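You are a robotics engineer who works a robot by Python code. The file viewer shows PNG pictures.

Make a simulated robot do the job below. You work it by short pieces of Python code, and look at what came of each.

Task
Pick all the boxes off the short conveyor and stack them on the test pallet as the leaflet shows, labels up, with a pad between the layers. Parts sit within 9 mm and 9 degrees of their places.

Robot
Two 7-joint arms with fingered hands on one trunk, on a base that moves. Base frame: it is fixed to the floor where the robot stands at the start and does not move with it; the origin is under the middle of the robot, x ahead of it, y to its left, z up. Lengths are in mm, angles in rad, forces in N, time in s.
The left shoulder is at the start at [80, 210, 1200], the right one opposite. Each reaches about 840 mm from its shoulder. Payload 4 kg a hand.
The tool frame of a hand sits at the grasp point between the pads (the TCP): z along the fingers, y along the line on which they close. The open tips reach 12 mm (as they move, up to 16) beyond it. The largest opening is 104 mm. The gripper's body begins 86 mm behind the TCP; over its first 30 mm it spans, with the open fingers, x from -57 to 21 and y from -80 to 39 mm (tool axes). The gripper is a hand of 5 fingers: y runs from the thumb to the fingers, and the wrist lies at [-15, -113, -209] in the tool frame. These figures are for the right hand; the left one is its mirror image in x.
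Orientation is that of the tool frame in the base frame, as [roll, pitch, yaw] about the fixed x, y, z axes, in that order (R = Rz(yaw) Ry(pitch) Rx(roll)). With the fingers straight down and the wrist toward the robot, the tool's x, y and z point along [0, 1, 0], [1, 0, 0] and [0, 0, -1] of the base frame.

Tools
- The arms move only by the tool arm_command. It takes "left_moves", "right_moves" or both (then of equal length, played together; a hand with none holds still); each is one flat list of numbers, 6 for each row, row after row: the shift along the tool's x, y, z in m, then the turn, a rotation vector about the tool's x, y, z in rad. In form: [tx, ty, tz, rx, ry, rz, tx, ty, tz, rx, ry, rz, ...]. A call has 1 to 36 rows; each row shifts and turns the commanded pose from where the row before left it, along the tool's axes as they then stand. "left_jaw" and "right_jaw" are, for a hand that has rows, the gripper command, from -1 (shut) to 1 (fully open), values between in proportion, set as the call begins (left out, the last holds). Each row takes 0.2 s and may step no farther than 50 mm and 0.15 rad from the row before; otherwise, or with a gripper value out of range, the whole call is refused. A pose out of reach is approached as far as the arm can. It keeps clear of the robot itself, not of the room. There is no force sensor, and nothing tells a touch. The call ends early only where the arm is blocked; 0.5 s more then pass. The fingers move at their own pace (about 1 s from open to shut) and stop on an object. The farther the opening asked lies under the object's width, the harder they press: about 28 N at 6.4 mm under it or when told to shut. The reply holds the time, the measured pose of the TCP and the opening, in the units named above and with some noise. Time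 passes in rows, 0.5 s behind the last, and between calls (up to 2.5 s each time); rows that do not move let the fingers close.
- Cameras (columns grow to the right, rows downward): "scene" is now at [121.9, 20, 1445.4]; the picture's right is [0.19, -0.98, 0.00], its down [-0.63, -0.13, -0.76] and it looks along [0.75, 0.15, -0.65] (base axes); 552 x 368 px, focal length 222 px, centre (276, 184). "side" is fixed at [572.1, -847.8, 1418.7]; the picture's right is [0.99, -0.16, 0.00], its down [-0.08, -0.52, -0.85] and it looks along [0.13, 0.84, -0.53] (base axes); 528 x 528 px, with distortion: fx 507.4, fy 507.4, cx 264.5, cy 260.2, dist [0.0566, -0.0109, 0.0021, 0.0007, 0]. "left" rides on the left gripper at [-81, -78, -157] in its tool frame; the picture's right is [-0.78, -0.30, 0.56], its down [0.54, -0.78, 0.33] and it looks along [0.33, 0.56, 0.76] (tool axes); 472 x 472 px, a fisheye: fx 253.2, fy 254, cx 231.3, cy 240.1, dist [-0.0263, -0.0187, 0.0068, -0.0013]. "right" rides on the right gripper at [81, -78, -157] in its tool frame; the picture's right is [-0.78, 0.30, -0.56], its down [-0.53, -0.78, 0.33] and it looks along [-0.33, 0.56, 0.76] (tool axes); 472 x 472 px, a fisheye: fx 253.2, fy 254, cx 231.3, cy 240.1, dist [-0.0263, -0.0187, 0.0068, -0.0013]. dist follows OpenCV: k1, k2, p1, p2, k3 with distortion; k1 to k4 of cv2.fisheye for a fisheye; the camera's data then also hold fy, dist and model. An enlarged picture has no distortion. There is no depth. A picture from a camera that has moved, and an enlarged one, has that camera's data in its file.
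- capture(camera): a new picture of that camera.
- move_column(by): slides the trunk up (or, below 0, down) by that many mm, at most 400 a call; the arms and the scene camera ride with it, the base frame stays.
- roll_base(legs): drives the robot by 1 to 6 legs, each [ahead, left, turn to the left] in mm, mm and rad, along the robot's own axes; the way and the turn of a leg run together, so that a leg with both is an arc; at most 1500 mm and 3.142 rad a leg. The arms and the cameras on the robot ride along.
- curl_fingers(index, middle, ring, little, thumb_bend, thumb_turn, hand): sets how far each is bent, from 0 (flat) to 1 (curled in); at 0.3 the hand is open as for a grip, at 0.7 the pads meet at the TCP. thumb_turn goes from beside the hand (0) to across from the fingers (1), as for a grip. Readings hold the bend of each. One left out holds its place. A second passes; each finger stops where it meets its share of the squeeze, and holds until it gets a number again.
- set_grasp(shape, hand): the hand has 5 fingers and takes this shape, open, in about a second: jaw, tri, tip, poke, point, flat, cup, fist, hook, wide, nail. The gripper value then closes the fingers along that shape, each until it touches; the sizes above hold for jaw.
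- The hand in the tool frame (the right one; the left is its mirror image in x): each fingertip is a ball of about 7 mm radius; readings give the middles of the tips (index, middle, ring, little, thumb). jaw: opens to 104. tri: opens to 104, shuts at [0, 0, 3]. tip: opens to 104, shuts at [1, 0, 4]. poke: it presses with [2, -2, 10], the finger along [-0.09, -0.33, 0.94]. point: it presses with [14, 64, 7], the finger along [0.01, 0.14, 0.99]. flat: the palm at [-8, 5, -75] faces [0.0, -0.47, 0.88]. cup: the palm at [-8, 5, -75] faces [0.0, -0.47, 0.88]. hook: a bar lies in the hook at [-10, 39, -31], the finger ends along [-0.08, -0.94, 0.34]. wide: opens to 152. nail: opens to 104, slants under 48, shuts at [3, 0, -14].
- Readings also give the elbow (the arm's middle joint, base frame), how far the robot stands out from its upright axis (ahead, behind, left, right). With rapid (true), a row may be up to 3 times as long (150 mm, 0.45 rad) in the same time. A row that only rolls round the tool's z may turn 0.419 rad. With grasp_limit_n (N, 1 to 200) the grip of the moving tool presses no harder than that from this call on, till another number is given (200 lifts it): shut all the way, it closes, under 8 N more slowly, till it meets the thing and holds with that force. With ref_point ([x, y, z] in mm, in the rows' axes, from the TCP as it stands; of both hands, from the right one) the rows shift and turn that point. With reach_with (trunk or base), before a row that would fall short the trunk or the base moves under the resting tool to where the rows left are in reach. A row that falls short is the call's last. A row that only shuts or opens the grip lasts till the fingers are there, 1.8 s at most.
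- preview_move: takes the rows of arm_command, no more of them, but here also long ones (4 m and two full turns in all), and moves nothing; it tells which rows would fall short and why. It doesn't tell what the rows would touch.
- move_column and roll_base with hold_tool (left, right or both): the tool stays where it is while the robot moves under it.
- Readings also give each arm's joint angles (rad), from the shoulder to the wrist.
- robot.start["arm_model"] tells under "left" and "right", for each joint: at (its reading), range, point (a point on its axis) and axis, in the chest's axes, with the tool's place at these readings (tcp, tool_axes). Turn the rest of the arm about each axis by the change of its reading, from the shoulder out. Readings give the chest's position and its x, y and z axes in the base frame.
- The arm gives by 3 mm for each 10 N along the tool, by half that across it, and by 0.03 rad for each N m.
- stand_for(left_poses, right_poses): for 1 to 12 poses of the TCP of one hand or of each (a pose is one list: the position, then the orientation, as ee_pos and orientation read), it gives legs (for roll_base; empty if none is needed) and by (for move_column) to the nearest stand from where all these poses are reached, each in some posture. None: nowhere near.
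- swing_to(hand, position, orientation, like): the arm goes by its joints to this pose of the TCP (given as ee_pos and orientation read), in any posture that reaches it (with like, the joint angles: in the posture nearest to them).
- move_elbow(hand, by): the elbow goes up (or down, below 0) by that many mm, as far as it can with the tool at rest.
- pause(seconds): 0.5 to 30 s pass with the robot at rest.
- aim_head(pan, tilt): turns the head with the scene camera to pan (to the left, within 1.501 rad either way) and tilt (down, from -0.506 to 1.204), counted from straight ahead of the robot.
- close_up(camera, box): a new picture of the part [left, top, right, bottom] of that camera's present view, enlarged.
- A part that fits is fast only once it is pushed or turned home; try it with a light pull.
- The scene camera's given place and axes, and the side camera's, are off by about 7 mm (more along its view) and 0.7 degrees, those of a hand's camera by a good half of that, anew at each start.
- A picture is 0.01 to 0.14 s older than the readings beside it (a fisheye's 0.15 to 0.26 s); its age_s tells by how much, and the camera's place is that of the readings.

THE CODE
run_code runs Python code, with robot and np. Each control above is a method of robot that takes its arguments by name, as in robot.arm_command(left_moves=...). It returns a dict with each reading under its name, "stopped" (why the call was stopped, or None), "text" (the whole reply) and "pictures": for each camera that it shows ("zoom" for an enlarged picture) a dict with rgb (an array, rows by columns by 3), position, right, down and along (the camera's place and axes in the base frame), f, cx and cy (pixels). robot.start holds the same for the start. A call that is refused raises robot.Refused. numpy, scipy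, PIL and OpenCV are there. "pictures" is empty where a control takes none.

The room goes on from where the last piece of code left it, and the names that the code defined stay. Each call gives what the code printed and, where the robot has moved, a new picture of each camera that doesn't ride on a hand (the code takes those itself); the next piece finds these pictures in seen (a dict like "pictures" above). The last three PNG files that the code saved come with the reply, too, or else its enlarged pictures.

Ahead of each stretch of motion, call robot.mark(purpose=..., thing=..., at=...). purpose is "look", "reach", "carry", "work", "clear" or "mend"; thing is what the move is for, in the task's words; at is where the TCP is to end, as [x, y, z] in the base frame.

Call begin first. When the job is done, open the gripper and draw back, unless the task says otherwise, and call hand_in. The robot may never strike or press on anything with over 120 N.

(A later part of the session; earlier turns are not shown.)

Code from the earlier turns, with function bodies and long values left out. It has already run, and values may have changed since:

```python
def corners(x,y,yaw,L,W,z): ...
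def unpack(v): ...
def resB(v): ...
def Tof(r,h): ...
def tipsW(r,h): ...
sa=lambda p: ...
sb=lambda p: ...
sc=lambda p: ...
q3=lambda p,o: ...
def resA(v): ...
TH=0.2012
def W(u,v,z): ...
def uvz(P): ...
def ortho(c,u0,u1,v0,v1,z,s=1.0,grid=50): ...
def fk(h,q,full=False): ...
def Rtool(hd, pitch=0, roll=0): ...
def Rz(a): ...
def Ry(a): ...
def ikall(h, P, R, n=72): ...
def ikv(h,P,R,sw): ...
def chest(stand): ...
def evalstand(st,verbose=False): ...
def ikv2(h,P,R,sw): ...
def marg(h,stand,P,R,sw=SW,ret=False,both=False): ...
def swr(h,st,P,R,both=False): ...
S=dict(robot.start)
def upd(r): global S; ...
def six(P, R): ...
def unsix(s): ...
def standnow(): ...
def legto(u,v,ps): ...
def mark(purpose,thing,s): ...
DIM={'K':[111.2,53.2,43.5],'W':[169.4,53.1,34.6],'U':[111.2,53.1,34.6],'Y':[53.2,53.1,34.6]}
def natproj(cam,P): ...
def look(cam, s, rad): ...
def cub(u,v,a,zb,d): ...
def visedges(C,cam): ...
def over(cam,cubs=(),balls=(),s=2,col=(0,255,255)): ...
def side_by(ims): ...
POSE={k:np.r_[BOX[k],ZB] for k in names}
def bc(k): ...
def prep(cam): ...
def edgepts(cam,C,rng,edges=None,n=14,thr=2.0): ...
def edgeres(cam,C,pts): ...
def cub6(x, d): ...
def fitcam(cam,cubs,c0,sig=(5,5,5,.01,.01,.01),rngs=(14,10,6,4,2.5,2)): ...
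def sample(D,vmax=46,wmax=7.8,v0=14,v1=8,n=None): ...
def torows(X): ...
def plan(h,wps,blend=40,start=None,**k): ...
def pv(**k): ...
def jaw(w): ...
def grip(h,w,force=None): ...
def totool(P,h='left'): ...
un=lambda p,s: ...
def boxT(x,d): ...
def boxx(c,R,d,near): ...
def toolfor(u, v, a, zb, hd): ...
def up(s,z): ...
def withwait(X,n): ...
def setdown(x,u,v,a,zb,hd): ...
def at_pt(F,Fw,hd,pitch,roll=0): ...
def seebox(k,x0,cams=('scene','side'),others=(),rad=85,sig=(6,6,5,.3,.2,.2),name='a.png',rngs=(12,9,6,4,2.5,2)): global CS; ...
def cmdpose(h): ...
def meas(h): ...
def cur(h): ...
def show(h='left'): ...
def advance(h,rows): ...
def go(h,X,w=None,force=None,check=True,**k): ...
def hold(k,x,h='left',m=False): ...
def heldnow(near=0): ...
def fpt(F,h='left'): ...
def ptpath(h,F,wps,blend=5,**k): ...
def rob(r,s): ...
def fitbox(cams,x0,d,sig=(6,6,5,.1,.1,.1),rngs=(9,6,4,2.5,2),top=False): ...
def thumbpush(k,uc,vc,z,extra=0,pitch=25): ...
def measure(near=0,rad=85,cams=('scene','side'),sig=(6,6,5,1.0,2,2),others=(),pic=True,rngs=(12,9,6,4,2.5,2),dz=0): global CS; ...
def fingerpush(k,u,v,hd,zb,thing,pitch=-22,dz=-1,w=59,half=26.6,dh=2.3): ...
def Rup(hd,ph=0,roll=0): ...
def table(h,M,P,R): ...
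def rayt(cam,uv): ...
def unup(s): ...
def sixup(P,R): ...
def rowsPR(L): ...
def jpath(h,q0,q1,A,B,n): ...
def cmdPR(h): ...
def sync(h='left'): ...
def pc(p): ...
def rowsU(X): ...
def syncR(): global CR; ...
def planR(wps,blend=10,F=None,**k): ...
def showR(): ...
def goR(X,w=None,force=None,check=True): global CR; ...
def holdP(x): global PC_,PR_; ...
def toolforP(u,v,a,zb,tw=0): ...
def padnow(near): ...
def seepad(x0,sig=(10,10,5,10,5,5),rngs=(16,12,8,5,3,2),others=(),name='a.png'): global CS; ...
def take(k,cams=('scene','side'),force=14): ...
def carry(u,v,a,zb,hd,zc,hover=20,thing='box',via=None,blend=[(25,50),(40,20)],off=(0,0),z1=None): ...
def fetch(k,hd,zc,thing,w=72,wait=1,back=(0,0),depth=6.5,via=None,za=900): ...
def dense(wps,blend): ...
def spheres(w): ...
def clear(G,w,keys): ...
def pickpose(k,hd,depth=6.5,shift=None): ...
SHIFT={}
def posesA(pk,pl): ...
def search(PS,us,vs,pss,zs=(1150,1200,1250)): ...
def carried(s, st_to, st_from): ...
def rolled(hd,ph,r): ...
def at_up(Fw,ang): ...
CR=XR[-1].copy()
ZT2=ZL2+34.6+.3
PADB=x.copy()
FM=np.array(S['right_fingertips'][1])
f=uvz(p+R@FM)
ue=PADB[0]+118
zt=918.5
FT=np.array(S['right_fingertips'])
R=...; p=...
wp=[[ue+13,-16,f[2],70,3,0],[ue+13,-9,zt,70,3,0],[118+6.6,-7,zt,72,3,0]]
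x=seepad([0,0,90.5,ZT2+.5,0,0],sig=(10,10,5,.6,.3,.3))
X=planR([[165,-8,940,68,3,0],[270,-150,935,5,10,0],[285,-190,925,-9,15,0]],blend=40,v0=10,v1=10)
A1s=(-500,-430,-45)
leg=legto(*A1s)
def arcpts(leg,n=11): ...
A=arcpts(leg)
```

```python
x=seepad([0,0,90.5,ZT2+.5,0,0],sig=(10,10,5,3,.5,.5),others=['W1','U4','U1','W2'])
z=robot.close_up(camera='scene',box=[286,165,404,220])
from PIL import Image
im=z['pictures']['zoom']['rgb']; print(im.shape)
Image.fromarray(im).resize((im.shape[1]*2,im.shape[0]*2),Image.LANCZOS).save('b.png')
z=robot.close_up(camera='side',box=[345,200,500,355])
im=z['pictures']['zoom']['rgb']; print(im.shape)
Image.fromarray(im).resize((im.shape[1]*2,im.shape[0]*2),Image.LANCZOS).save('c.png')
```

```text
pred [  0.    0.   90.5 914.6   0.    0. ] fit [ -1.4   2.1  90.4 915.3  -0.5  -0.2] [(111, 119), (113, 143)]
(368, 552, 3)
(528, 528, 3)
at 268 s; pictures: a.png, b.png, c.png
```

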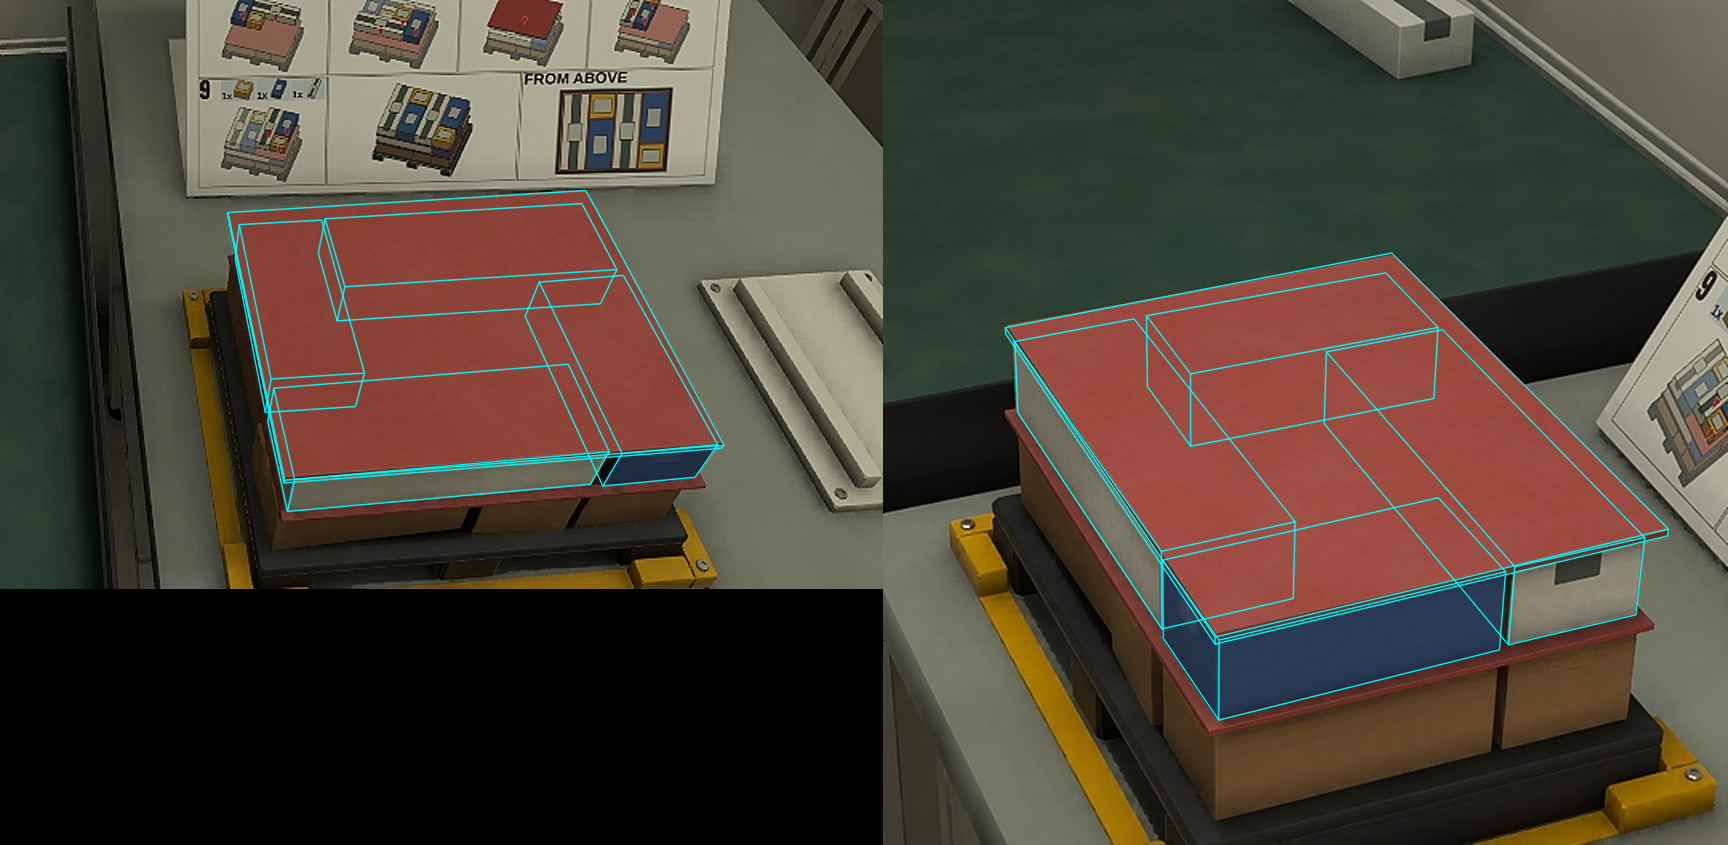

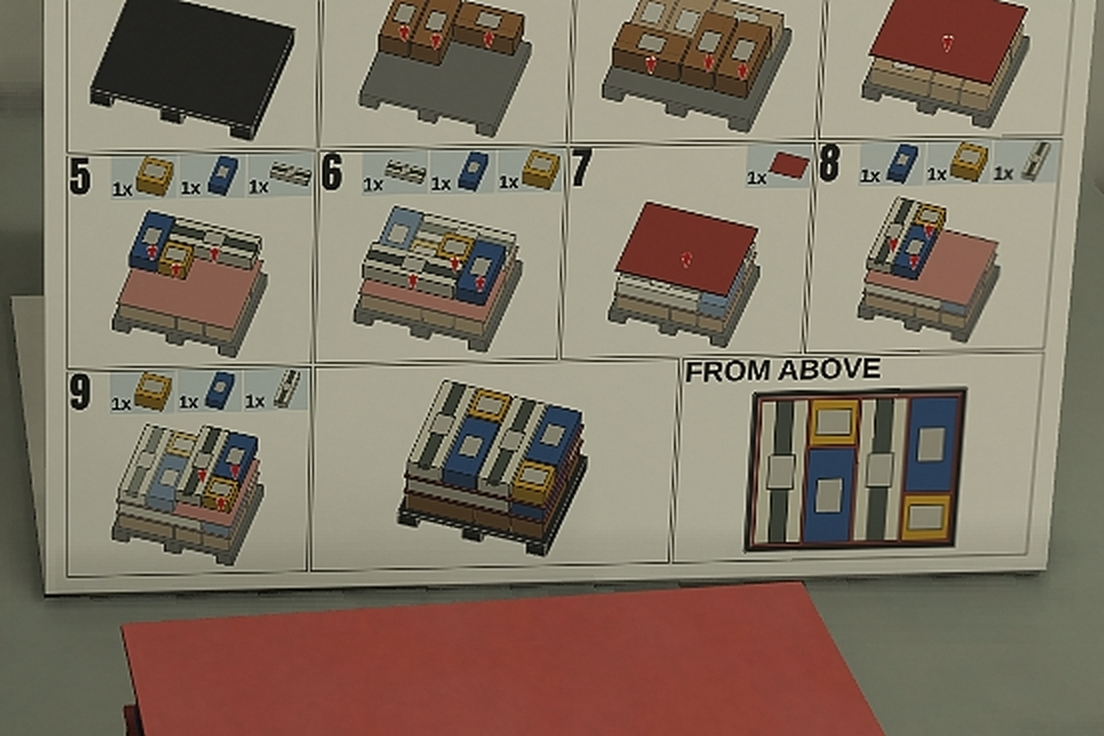

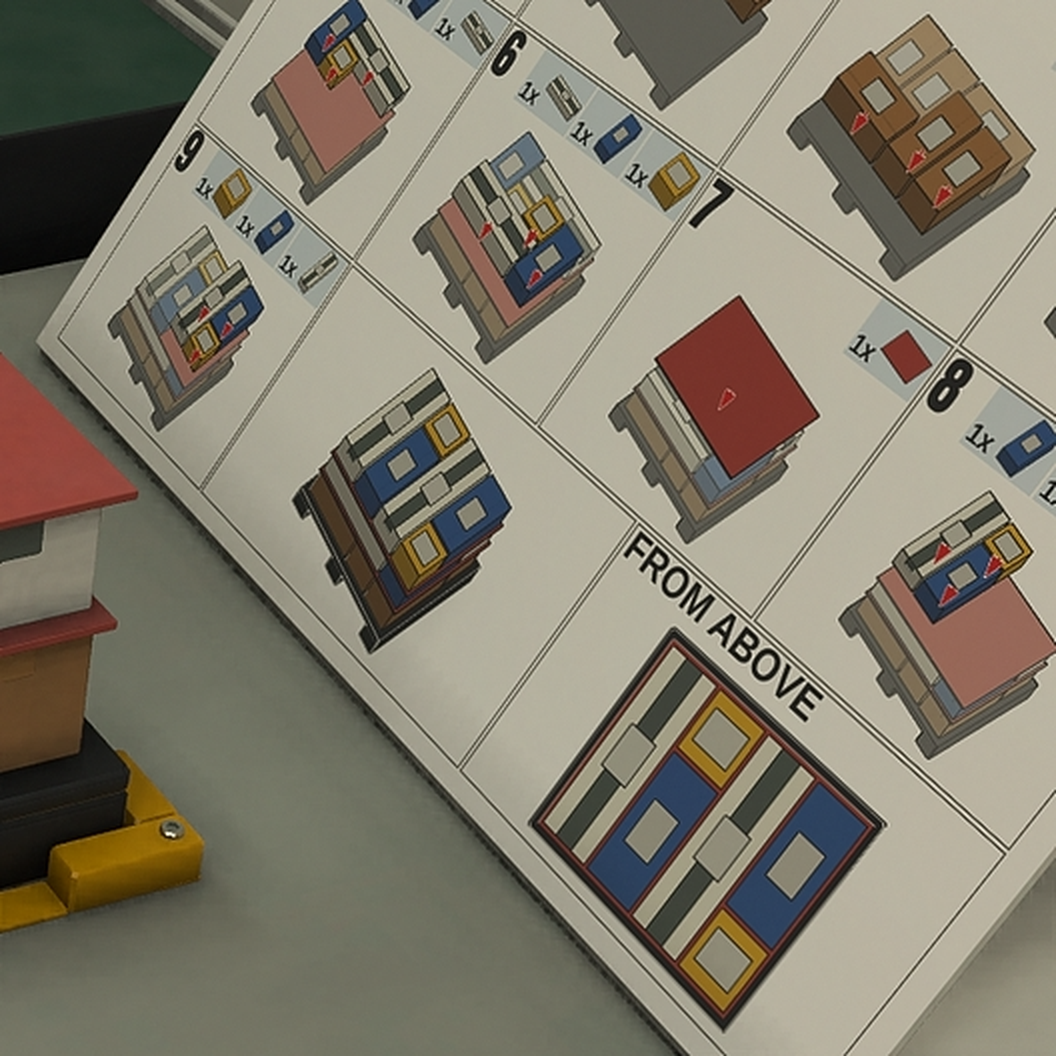

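```python
ZL3=917.7
print({k:S[k] for k in S if 'head' in k})
G=pickpose('W4',7); print(G)
mark('reach','white box',G)
upd(robot.move_column(by=1155-standnow()[3]))
r=upd(robot.roll_base(legs=[legto(*A1s)])); print(standnow(), r['stopped'])
sync(); syncR(); show('left')
print({k:S[k] for k in S if 'head' in k})
```

```text
{'robot x, y, heading': [227.6, 111.1, -0.084], 'head pan, tilt': [0.194, 0.702]}
[-952.709  144.128  828.7      6.787    0.       0.   ]
[-498.645 -437.269  -44.244 1155.4  ] None
resync [-43.86 335.66 -45.72 -27.96   0.02  -0.08]
resync [-178.16 -227.65  -45.9   -27.85   -0.02   -0.14]
left t=271.0 cmd [-957.9  134.1  903.6    7.5    0.    -0.1] err [-0.7  0.7 -0.3 -0.1 -0.1  0. ] w 70.0 q [ 1.82  0.81 -0.13  1.35  0.54 -1.64 -0.62] elbow [-773. -132.  933.]
{'robot x, y, heading': [226.1, 373.3, -0.571], 'head pan, tilt': [0.194, 0.702]}
at 271 s; pictures: scene, side
```

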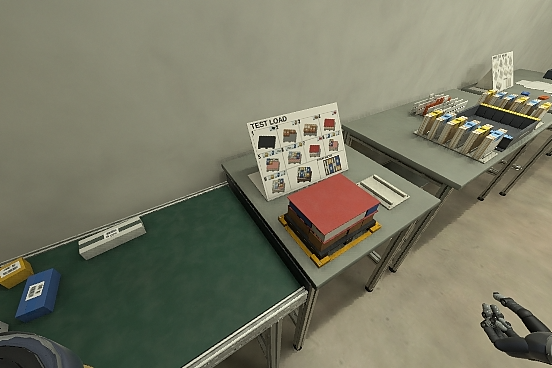

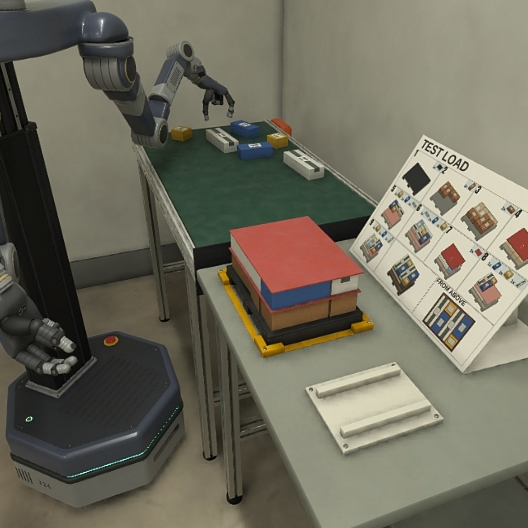

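```python
mark('look','white box',cur('left'))
upd(robot.aim_head(pan=0.82,tilt=0.75))
old=POSE['W4'].copy()
x=seebox('W4',np.r_[old,0,0],cams=('left','side','scene'),rad=110,others=['U3','U2','Y4'])
print(old); POSE['W4']=old
```

```text
W4 [-954.3  141.9   96.7  800.6    0.    -0. ] [(117, 129), (54, 114)]
[-952.567  142.937   96.787  800.6  ]
at 272 s; pictures: scene, side, a.png
```

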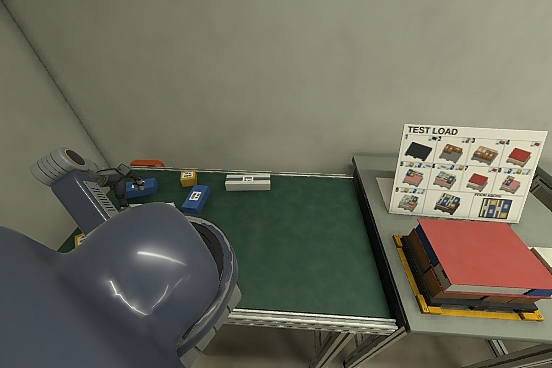

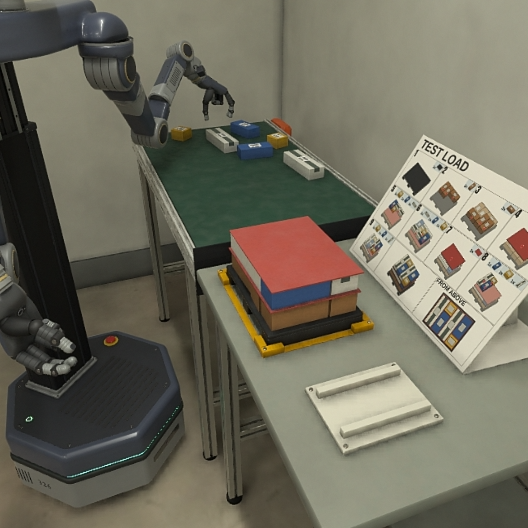

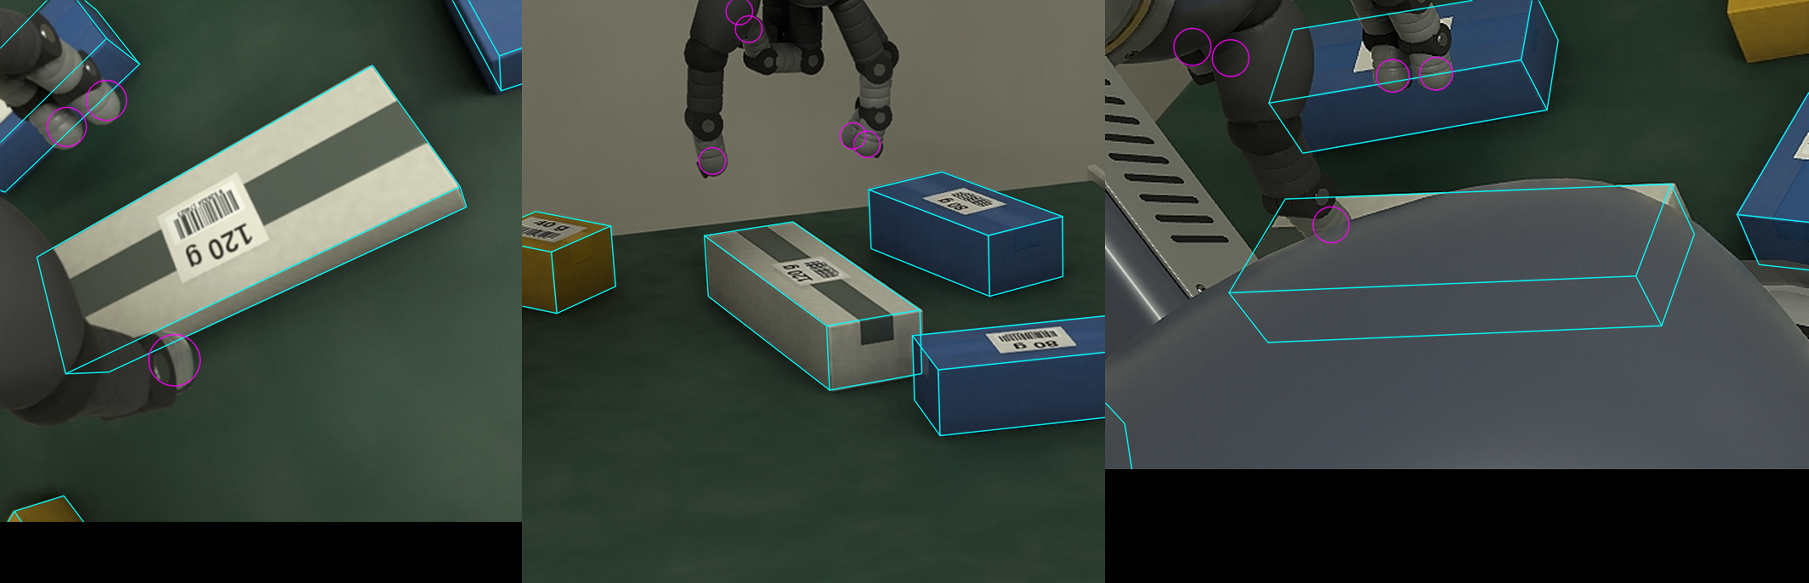

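```python
print(SHIFT)
POSE['W4']=np.array([-953.4,142.4,96.75,800.6])
G=pickpose('W4',7); s=cur('left')
X=plan('left',[up(G,870),G],blend=15,v0=14,v1=10); print(len(X)-1)
mark('reach','white box',G); go('left',X)
take('W4',cams=('left','side'))
```

```text
{'U4': 7}
5
left t=273.8 cmd [-953.5  143.6  828.7    6.8   -0.     0. ] err [ 1.1  0.5 -1.4  0.2 -0.  -0.1] w 70.0 q [ 1.62  0.68  0.15  1.27  0.38 -1.51 -0.8 ] elbow [-723. -115.  913.]
left t=275.5 cmd [-953.5  143.6  828.7    6.7   -0.     0. ] err [ 1.   0.7 -1.1  0.2 -0.  -0.1] w 46.5 q [ 1.62  0.68  0.15  1.27  0.38 -1.5  -0.8 ] elbow [-722. -115.  912.]
[[-8.7, 29.4, 3.8], [8.0, 29.0, 3.8], [25.0, -7.4, -59.7], [35.6, -8.3, -65.5], [0.2, -33.7, 3.1]] [0.53, 0.53, 0.98, 0.99, 0.51, 1.0]
pred [-953.4  142.4   96.8  800.6    0.     0. ] fit [-954.7  143.5   96.7  800.3    0.    -0.1] [(85, 120), (79, 111)]
in hand [ 2.2 -0.5  9.7]
at 276 s; pictures: scene, side, a.png
```

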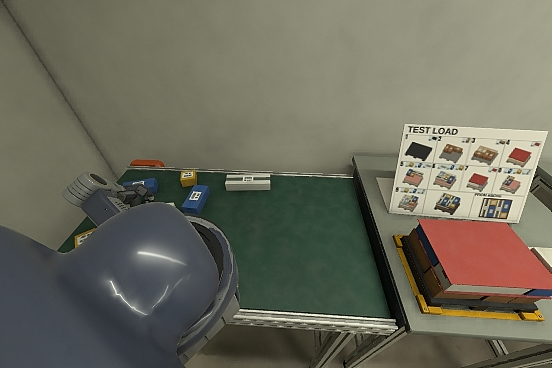

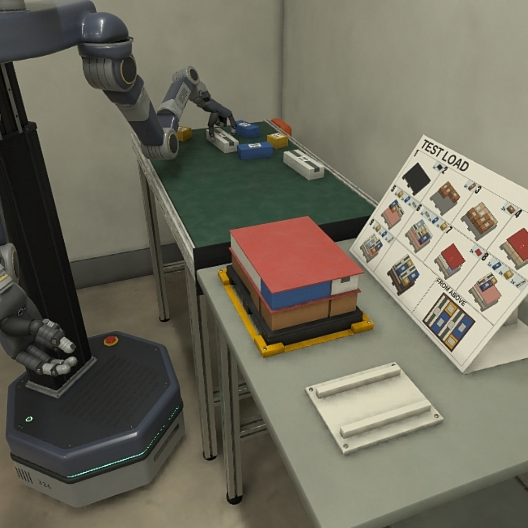

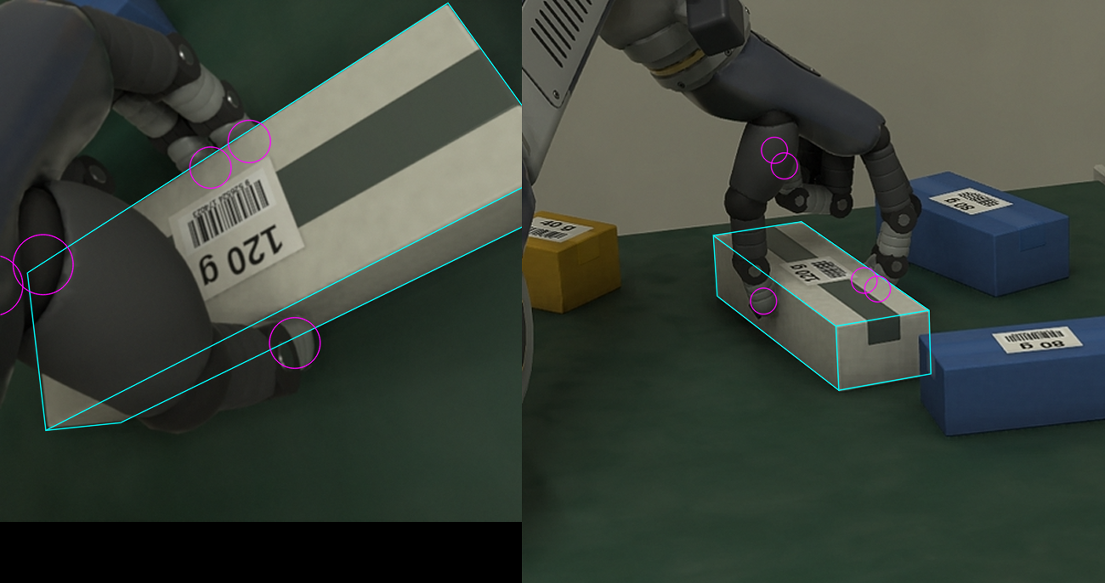

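```python
def trycarry(u,v,a,zb,hd,zc,hover=20,via=None,blend=[(25,50),(40,20)],off=(0,0),z1=None):
    T=toolfor(u+off[0],v+off[1],a,zb+hover,hd); s=cur('left')
    wps=[up(s,z1 or zc)]+(via or [])+[up(T,zc),T]
    bl=[blend[0]]+[60]*len(via or [])+[blend[1]]
    X=plan('left',wps,blend=bl,v1=10); print(len(X)-1,'rows'); print(X[::2,:4].round(0).tolist())
    return pv(left_moves=torows(X))
print(trycarry(-87,0,0,ZL3,-90,1000,z1=905))
print(trycarry(-87,0,0,ZL3,-90,1000,z1=905,via=[[-480,170,975,-38,0,0]]))
```

```text
25 rows
[[-954.0, 144.0, 829.0, 7.0], [-954.0, 144.0, 869.0, 7.0], [-895.0, 134.0, 911.0, 0.0], [-808.0, 119.0, 921.0, -9.0], [-721.0, 105.0, 930.0, -19.0], [-634.0, 90.0, 940.0, -29.0], [-547.0, 75.0, 949.0, -38.0], [-461.0, 61.0, 959.0, -48.0], [-374.0, 46.0, 969.0, -58.0], [-287.0, 31.0, 978.0, -67.0], [-200.0, 17.0, 988.0, -77.0], [-120.0, 3.0, 996.0, -86.0], [-87.0, -2.0, 975.0, -90.0]]
True
25 rows
[[-954.0, 144.0, 829.0, 7.0], [-954.0, 144.0, 871.0, 7.0], [-891.0, 147.0, 914.0, 1.0], [-802.0, 152.0, 927.0, -8.0], [-712.0, 157.0, 941.0, -16.0], [-623.0, 162.0, 954.0, -24.0], [-533.0, 167.0, 967.0, -33.0], [-445.0, 154.0, 977.0, -43.0], [-362.0, 118.0, 983.0, -54.0], [-279.0, 82.0, 988.0, -64.0], [-196.0, 46.0, 993.0, -75.0], [-119.0, 12.0, 998.0, -86.0], [-87.0, -2.0, 975.0, -90.0]]
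True
at 276 s; pictures: scene, side
```

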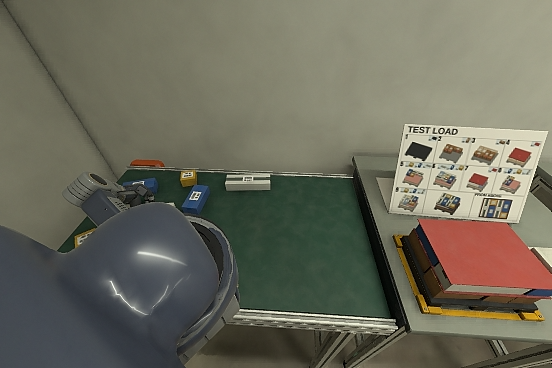

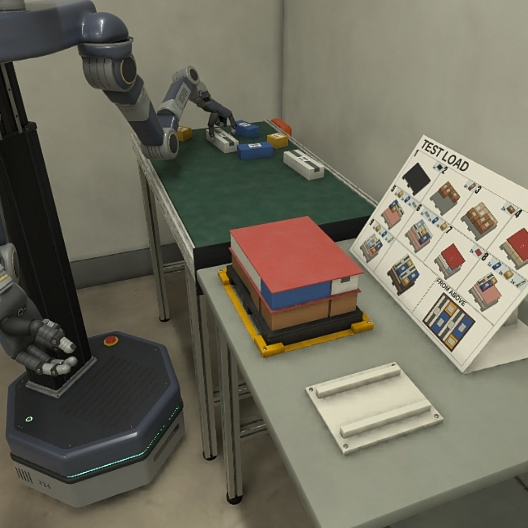

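```python
carry(-87,0,0,ZL3,-90,995,thing='white box',z1=905,via=[[-480,140,975,-40,0,0]])
x=measure(near=0,dz=-.5,rad=105,cams=('scene','side'))
```

```text
25 rows
left t=281.8 cmd [-86.5  -2.2 964.7 -89.8  -0.   -0.1] err [-0.3 -0.6 -0.3  0.3 -0.1  0.2] w 45.4 q [ 0.06  1.06 -0.54  1.26  0.7  -1.53 -0.18] elbow [-440.  -35.  994.]
pred [-87.    0.    0.  937.2  -0.    0. ] fit [-88.6  -4.1  -0.  937.7   0.9  -0.4] [(141, 155), (155, 173)]
at 282 s; pictures: scene, side, a.png
```

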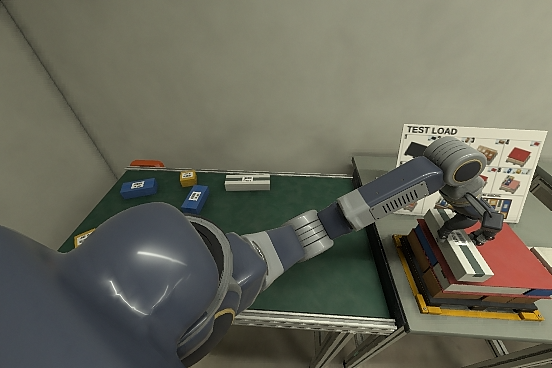

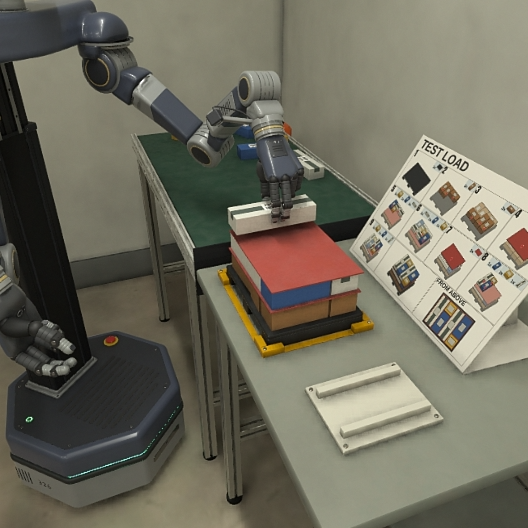

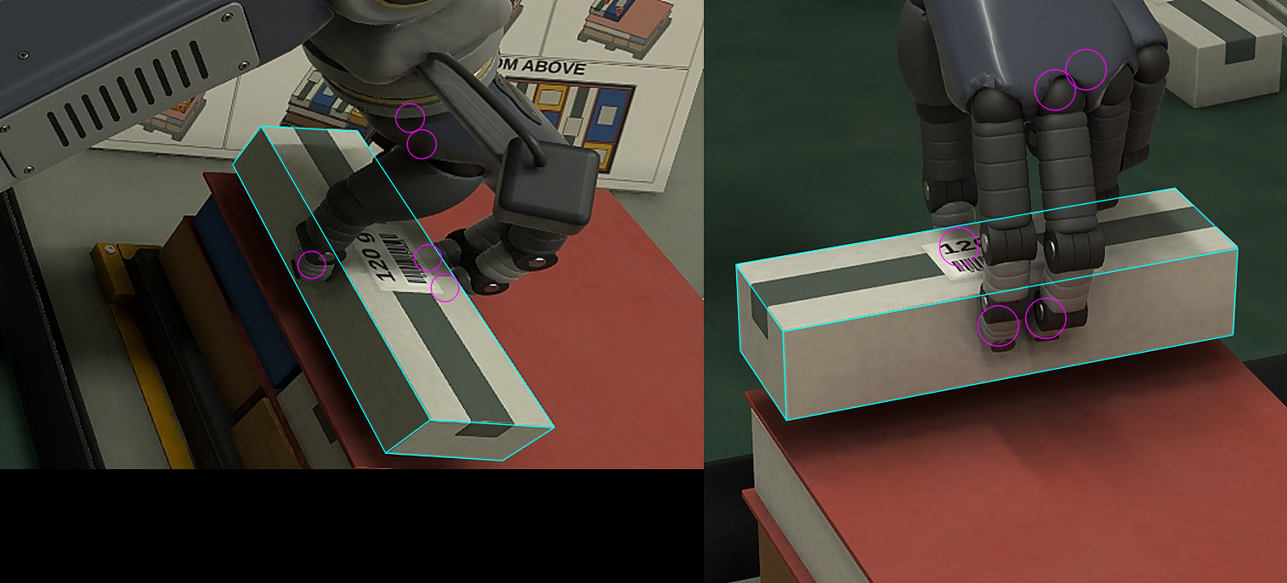

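```python
x[4:]*=.5; setdown(x,-87,0,0,ZL3,-90)
x=seebox('W4',[-87,0,0,ZL3,0,0],rad=105,sig=(6,6,5,1,.5,.5))
```

```text
left t=282.9 cmd [-85.    1.9 944.5 -89.8   0.4  -0.3] err [-0.1 -0.2  1.   0.2  0.2 -0.2] w 45.6 q [ 0.07  1.02 -0.54  1.24  0.7  -1.48 -0.21] elbow [-443.  -39.  985.]
W4 [-86.9   0.3   0.1 919.6   0.4  -0. ] [(134, 152), (149, 174)]
at 283 s; pictures: scene, side, a.png
```

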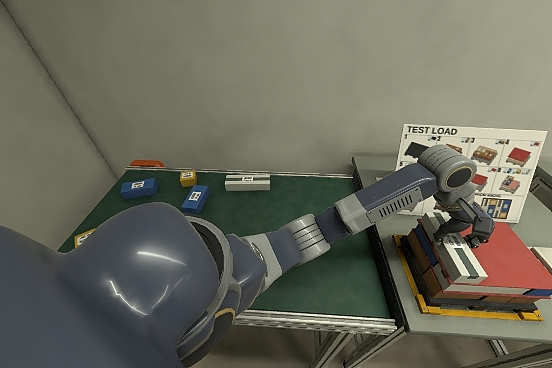

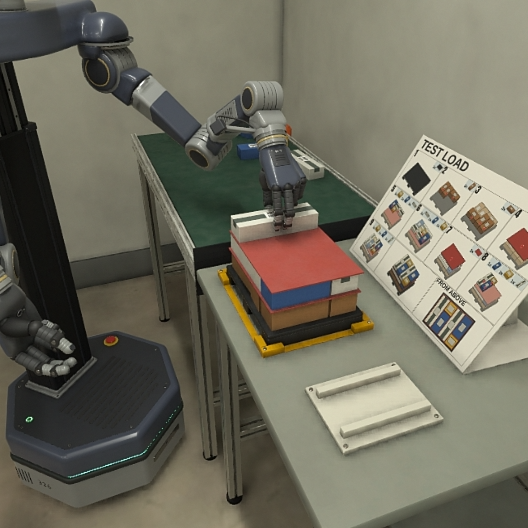

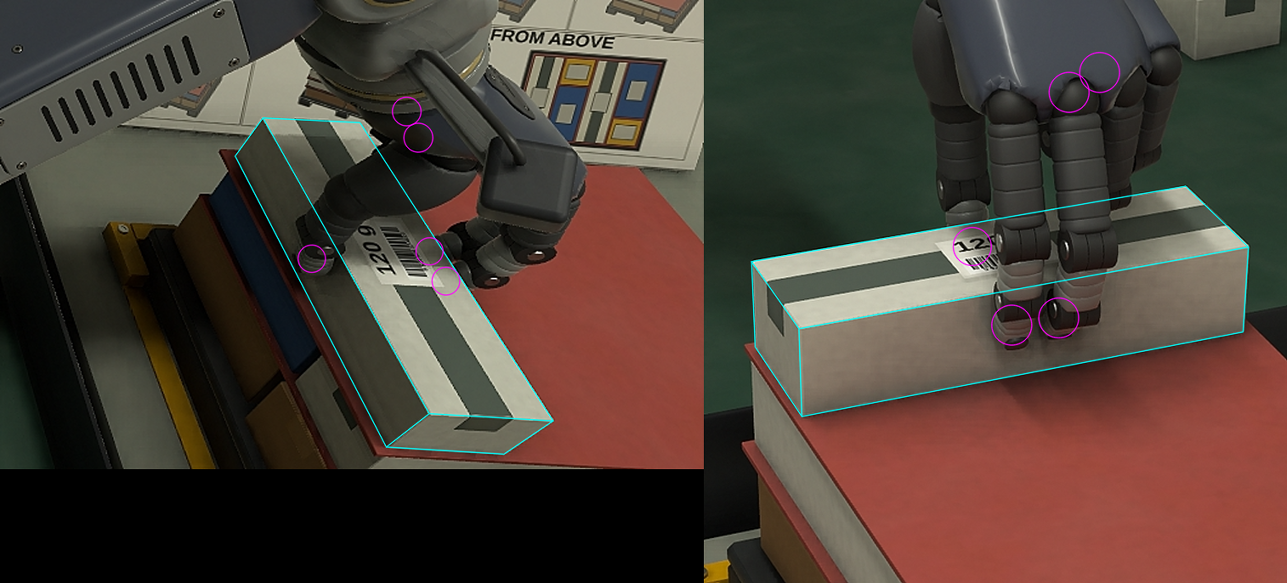

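```python
ZL3=918.6; POSE['W4'][3]=ZL3
print(POSE['Y4'],pickpose('Y4',39))
fetch('Y4',39,995,'yellow box',w=70,wait=2,via=[[-560,140,965,-26,0,0]])
old=POSE['Y4'].copy()
x=seebox('Y4',np.r_[old,0,0],cams=('left','side','scene'),rad=80); print(old)
POSE['Y4']=(old+POSE['Y4'])/2
x=seebox('W4',[-87,0,0,ZL3,0,0],rad=105,sig=(6,6,5,1,.5,.5),name='b.png')
```

```text
[-1075.372    24.076   128.684   800.6  ] [-1076.122    25.013   828.7      38.684     0.        0.   ]
30 rows
left t=290.8 cmd [-1076.1    25.    828.7    38.7    -0.      0. ] err [-0.2 -0.7  0.1 -0.4 -0.1  0. ] w 68.7 q [ 1.64  0.77  0.59  1.23  0.02 -1.41 -0.75] elbow [-742.  -96.  930.]
Y4 [-1075.3    21.4   128.7   800.7     0.      0. ] [(103, 136), (13, 38)]
[-1075.372    24.076   128.684   800.6  ]
W4 [-86.4   0.2   0.  919.8   0.6  -0.1] [(93, 165), (170, 183)]
at 291 s; pictures: scene, side, a.png, b.png
```

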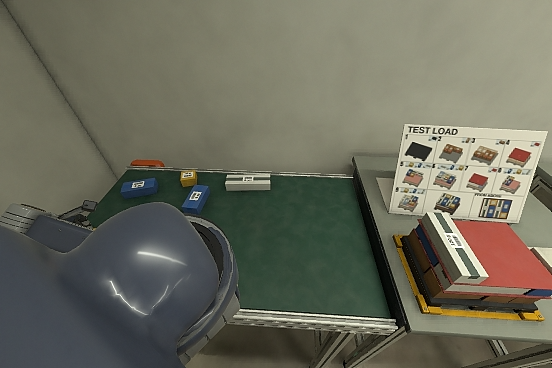

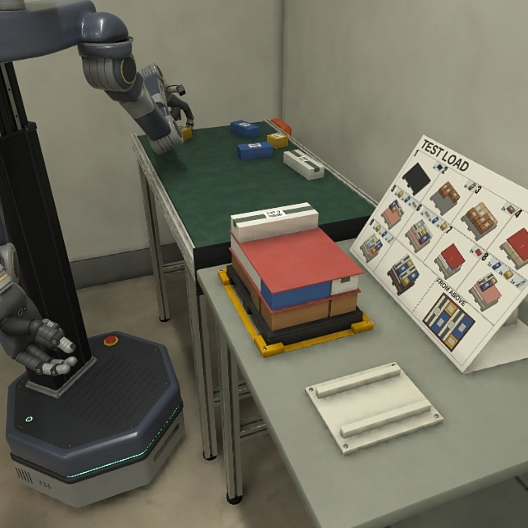

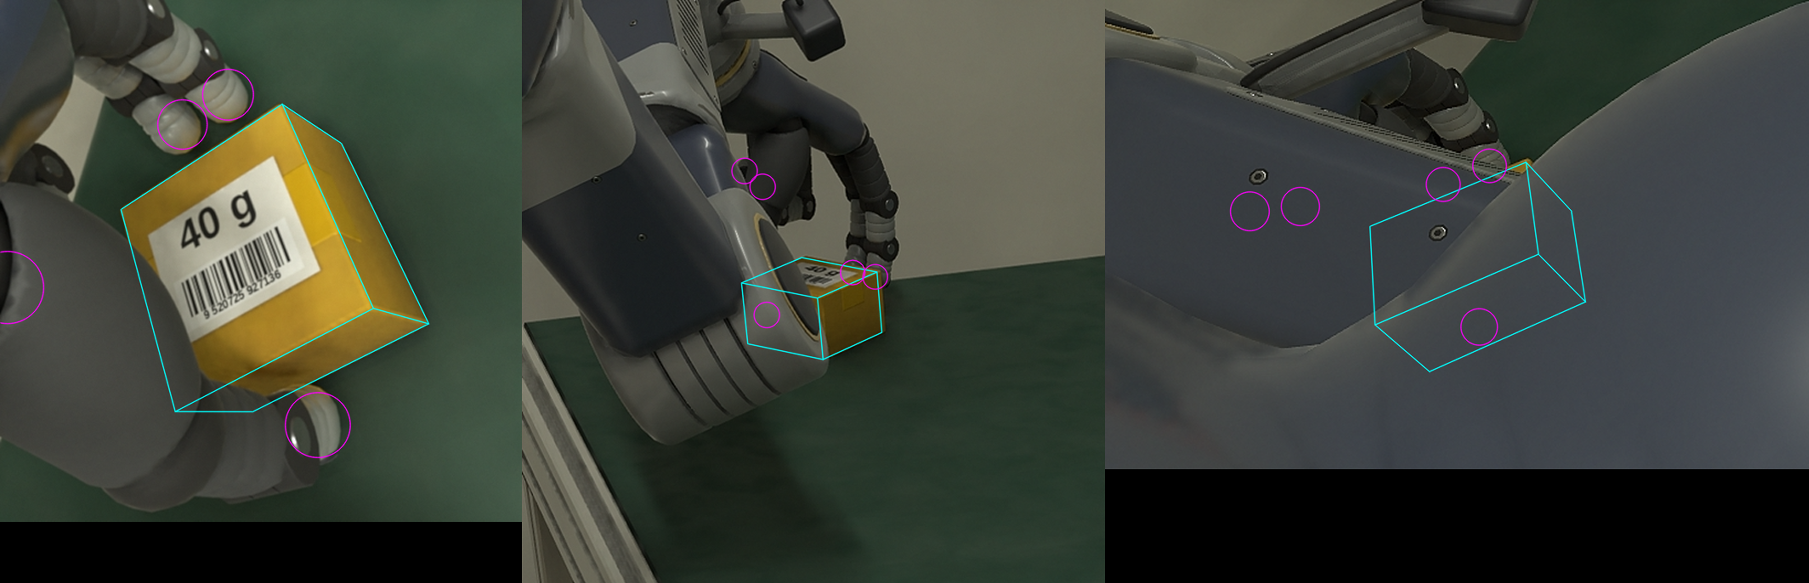

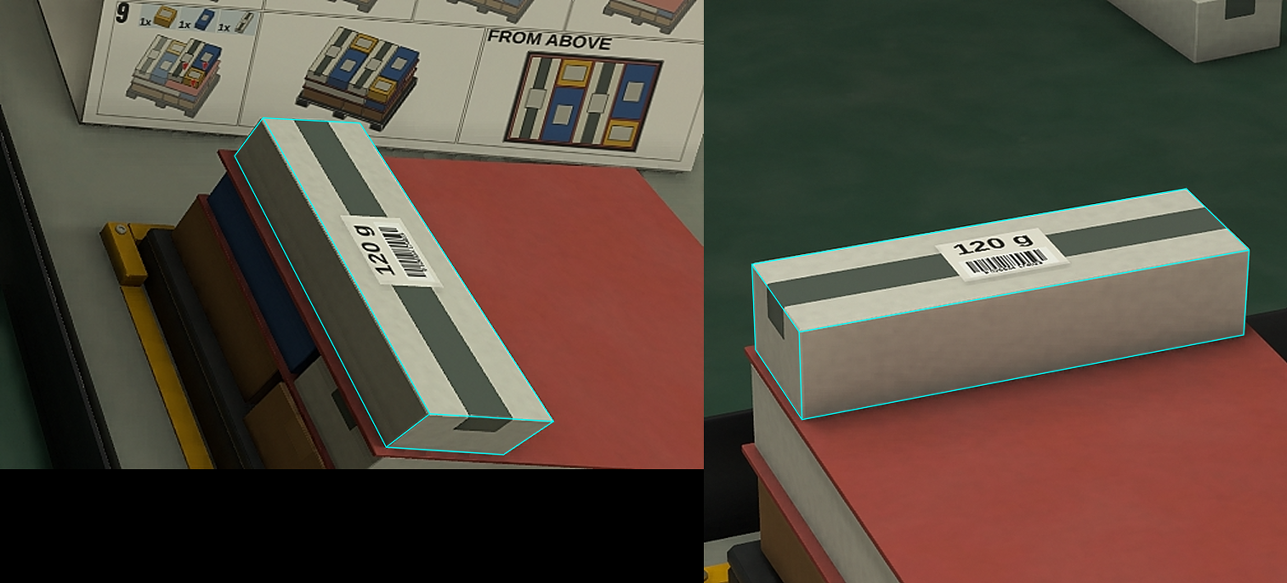

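```python
POSE['W4'][3]=ZL3
take('Y4',cams=('left','side'))
print(trycarry(-29,58,90,ZL3,0,1005,z1=905,off=(7,0)))
print(trycarry(-29,58,90,ZL3,0,1005,z1=905,off=(7,0),via=[[-560,150,975,15,0,0]]))
```

```text
left t=292.1 cmd [-1076.1    25.    828.7    38.7    -0.      0. ] err [-0.2 -0.7  0.1 -0.4 -0.1  0. ] w 48.8 q [ 1.64  0.77  0.59  1.23  0.02 -1.42 -0.75] elbow [-742.  -96.  930.]
[[-7.7, 31.5, 3.9], [8.0, 30.8, 3.9], [23.8, -7.7, -57.6], [36.0, -8.4, -63.8], [1.1, -32.3, 3.1]] [0.51, 0.51, 0.96, 0.98, 0.51, 1.0]
pred [-1075.3    22.8   128.7   800.6     0.      0. ] fit [-1077.5    23.1   128.9   800.6     0.1     0. ] [(109, 119), (12, 40)]
in hand [ 1.6 -0.2 10.9]
28 rows
[[-1076.0, 25.0, 829.0, 39.0], [-1076.0, 25.0, 872.0, 39.0], [-1010.0, 27.0, 911.0, 36.0], [-918.0, 30.0, 920.0, 33.0], [-827.0, 33.0, 929.0, 29.0], [-735.0, 36.0, 937.0, 26.0], [-644.0, 39.0, 946.0, 23.0], [-552.0, 41.0, 955.0, 19.0], [-461.0, 44.0, 963.0, 16.0], [-369.0, 47.0, 972.0, 12.0], [-278.0, 50.0, 981.0, 9.0], [-186.0, 53.0, 989.0, 6.0], [-95.0, 56.0, 998.0, 2.0], [-25.0, 58.0, 996.0, -0.0], [-20.0, 58.0, 967.0, -1.0]]
True
29 rows
[[-1076.0, 25.0, 829.0, 39.0], [-1076.0, 25.0, 871.0, 39.0], [-1016.0, 40.0, 913.0, 36.0], [-929.0, 61.0, 925.0, 32.0], [-842.0, 82.0, 937.0, 28.0], [-755.0, 103.0, 949.0, 24.0], [-668.0, 124.0, 960.0, 20.0], [-580.0, 143.0, 972.0, 16.0], [-490.0, 138.0, 979.0, 13.0], [-402.0, 123.0, 984.0, 10.0], [-313.0, 108.0, 989.0, 8.0], [-224.0, 93.0, 994.0, 5.0], [-135.0, 78.0, 999.0, 3.0], [-52.0, 64.0, 1003.0, 0.0], [-20.0, 58.0, 977.0, -1.0]]
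True
at 292 s; pictures: scene, side, a.png
```

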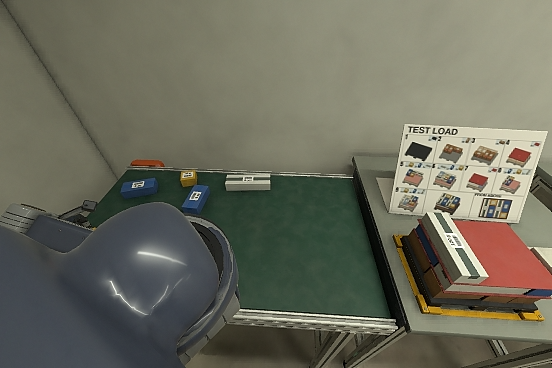

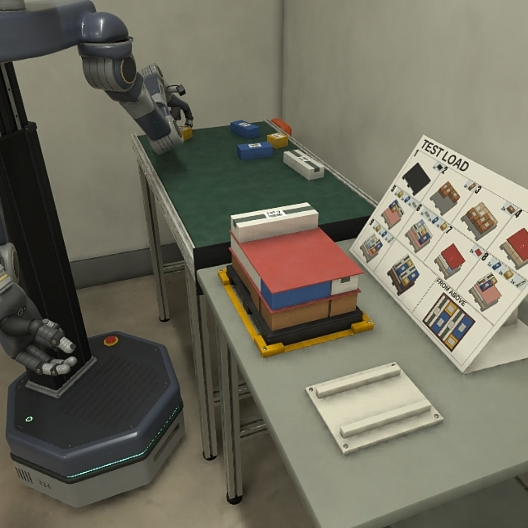

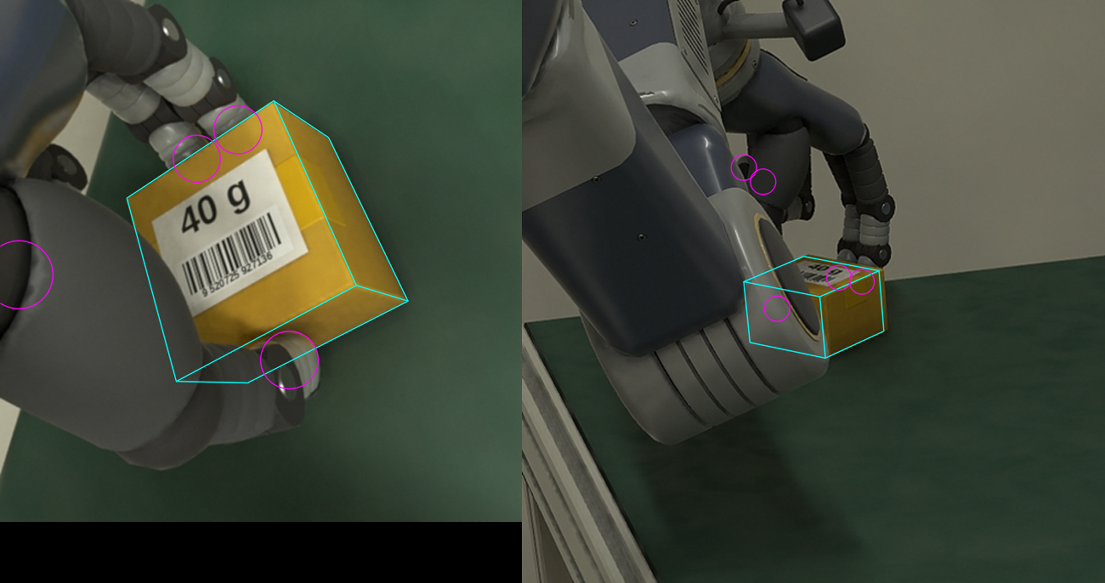

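```python
carry(-29,58,90,ZL3,0,1010,thing='yellow box',z1=905,off=(7,0),via=[[-560,130,980,15,0,0]])
x=measure(near=90,dz=-.5,rad=75,cams=('scene','side'),others=['W4'])
```

```text
29 rows
left t=299.1 cmd [-20.4  58.2 966.8  -0.6  -0.1   0. ] err [ 1.   0.1  1.  -0.3 -0.2 -0. ] w 46.0 q [-0.58  1.46  0.56  0.35 -1.15 -1.48  1.12] elbow [-301. -180. 1106.]
pred [-22.   58.   90.  938.1   0.   -0. ] fit [-19.1  58.   89.3 939.5  -0.2  -0.3] [(45, 83), (111, 133)]
at 299 s; pictures: scene, side, a.png
```

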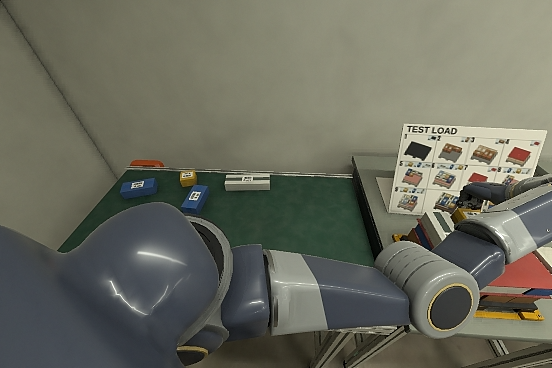

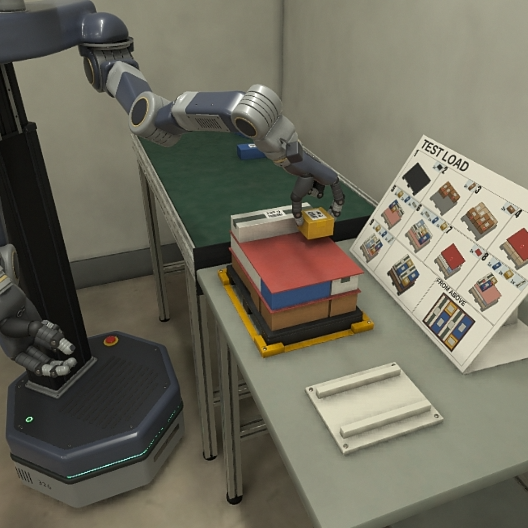

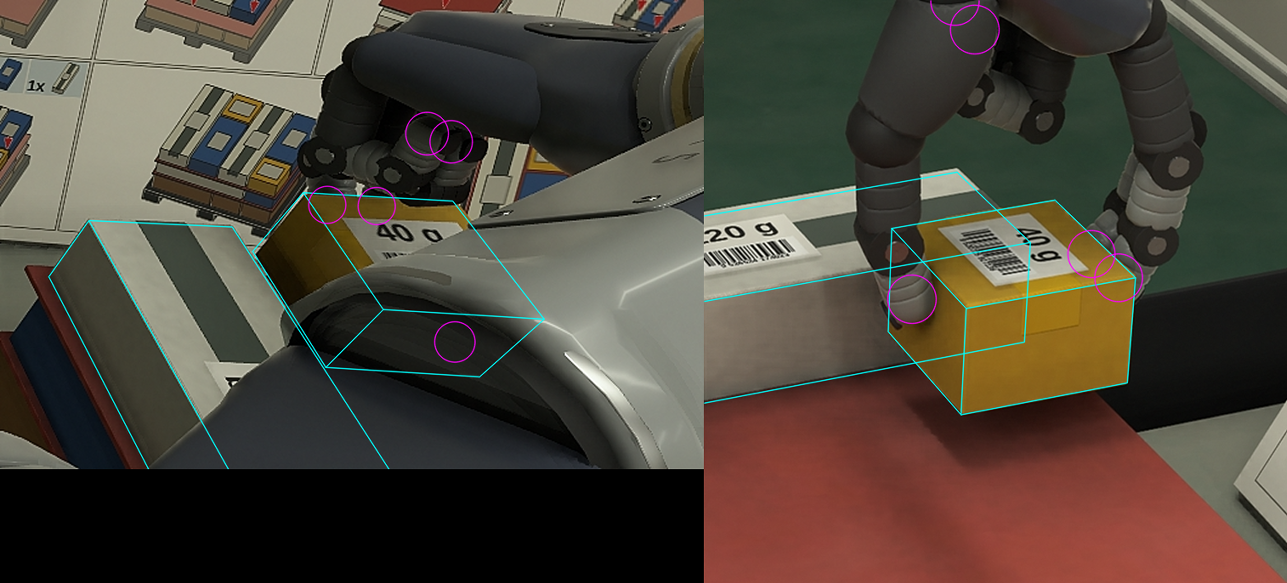

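```python
x[0]=-20; x[3]=939.2; x[4:]*=.5; setdown(x,-29,58,90,ZL3,0)
x=seebox('Y4',[-29,58,90,ZL3,0,0],rad=75,sig=(6,6,5,1,.5,.5),others=['W4'],cams=('left','side','scene'))
```

```text
left t=300.8 cmd [-29.4  58.2 945.9   0.1  -0.2  -0.2] err [-0.1 -0.6  0.4 -0.1  0.3  0.3] w 46.4 q [-0.61  1.38  0.56  0.46 -1.14 -1.48  1.1 ] elbow [-303. -190. 1080.]
Y4 [-28.7  57.3  90.1 919.3  -0.1  -0.3] [(48, 80), (94, 132)]
at 301 s; pictures: scene, side, a.png
```

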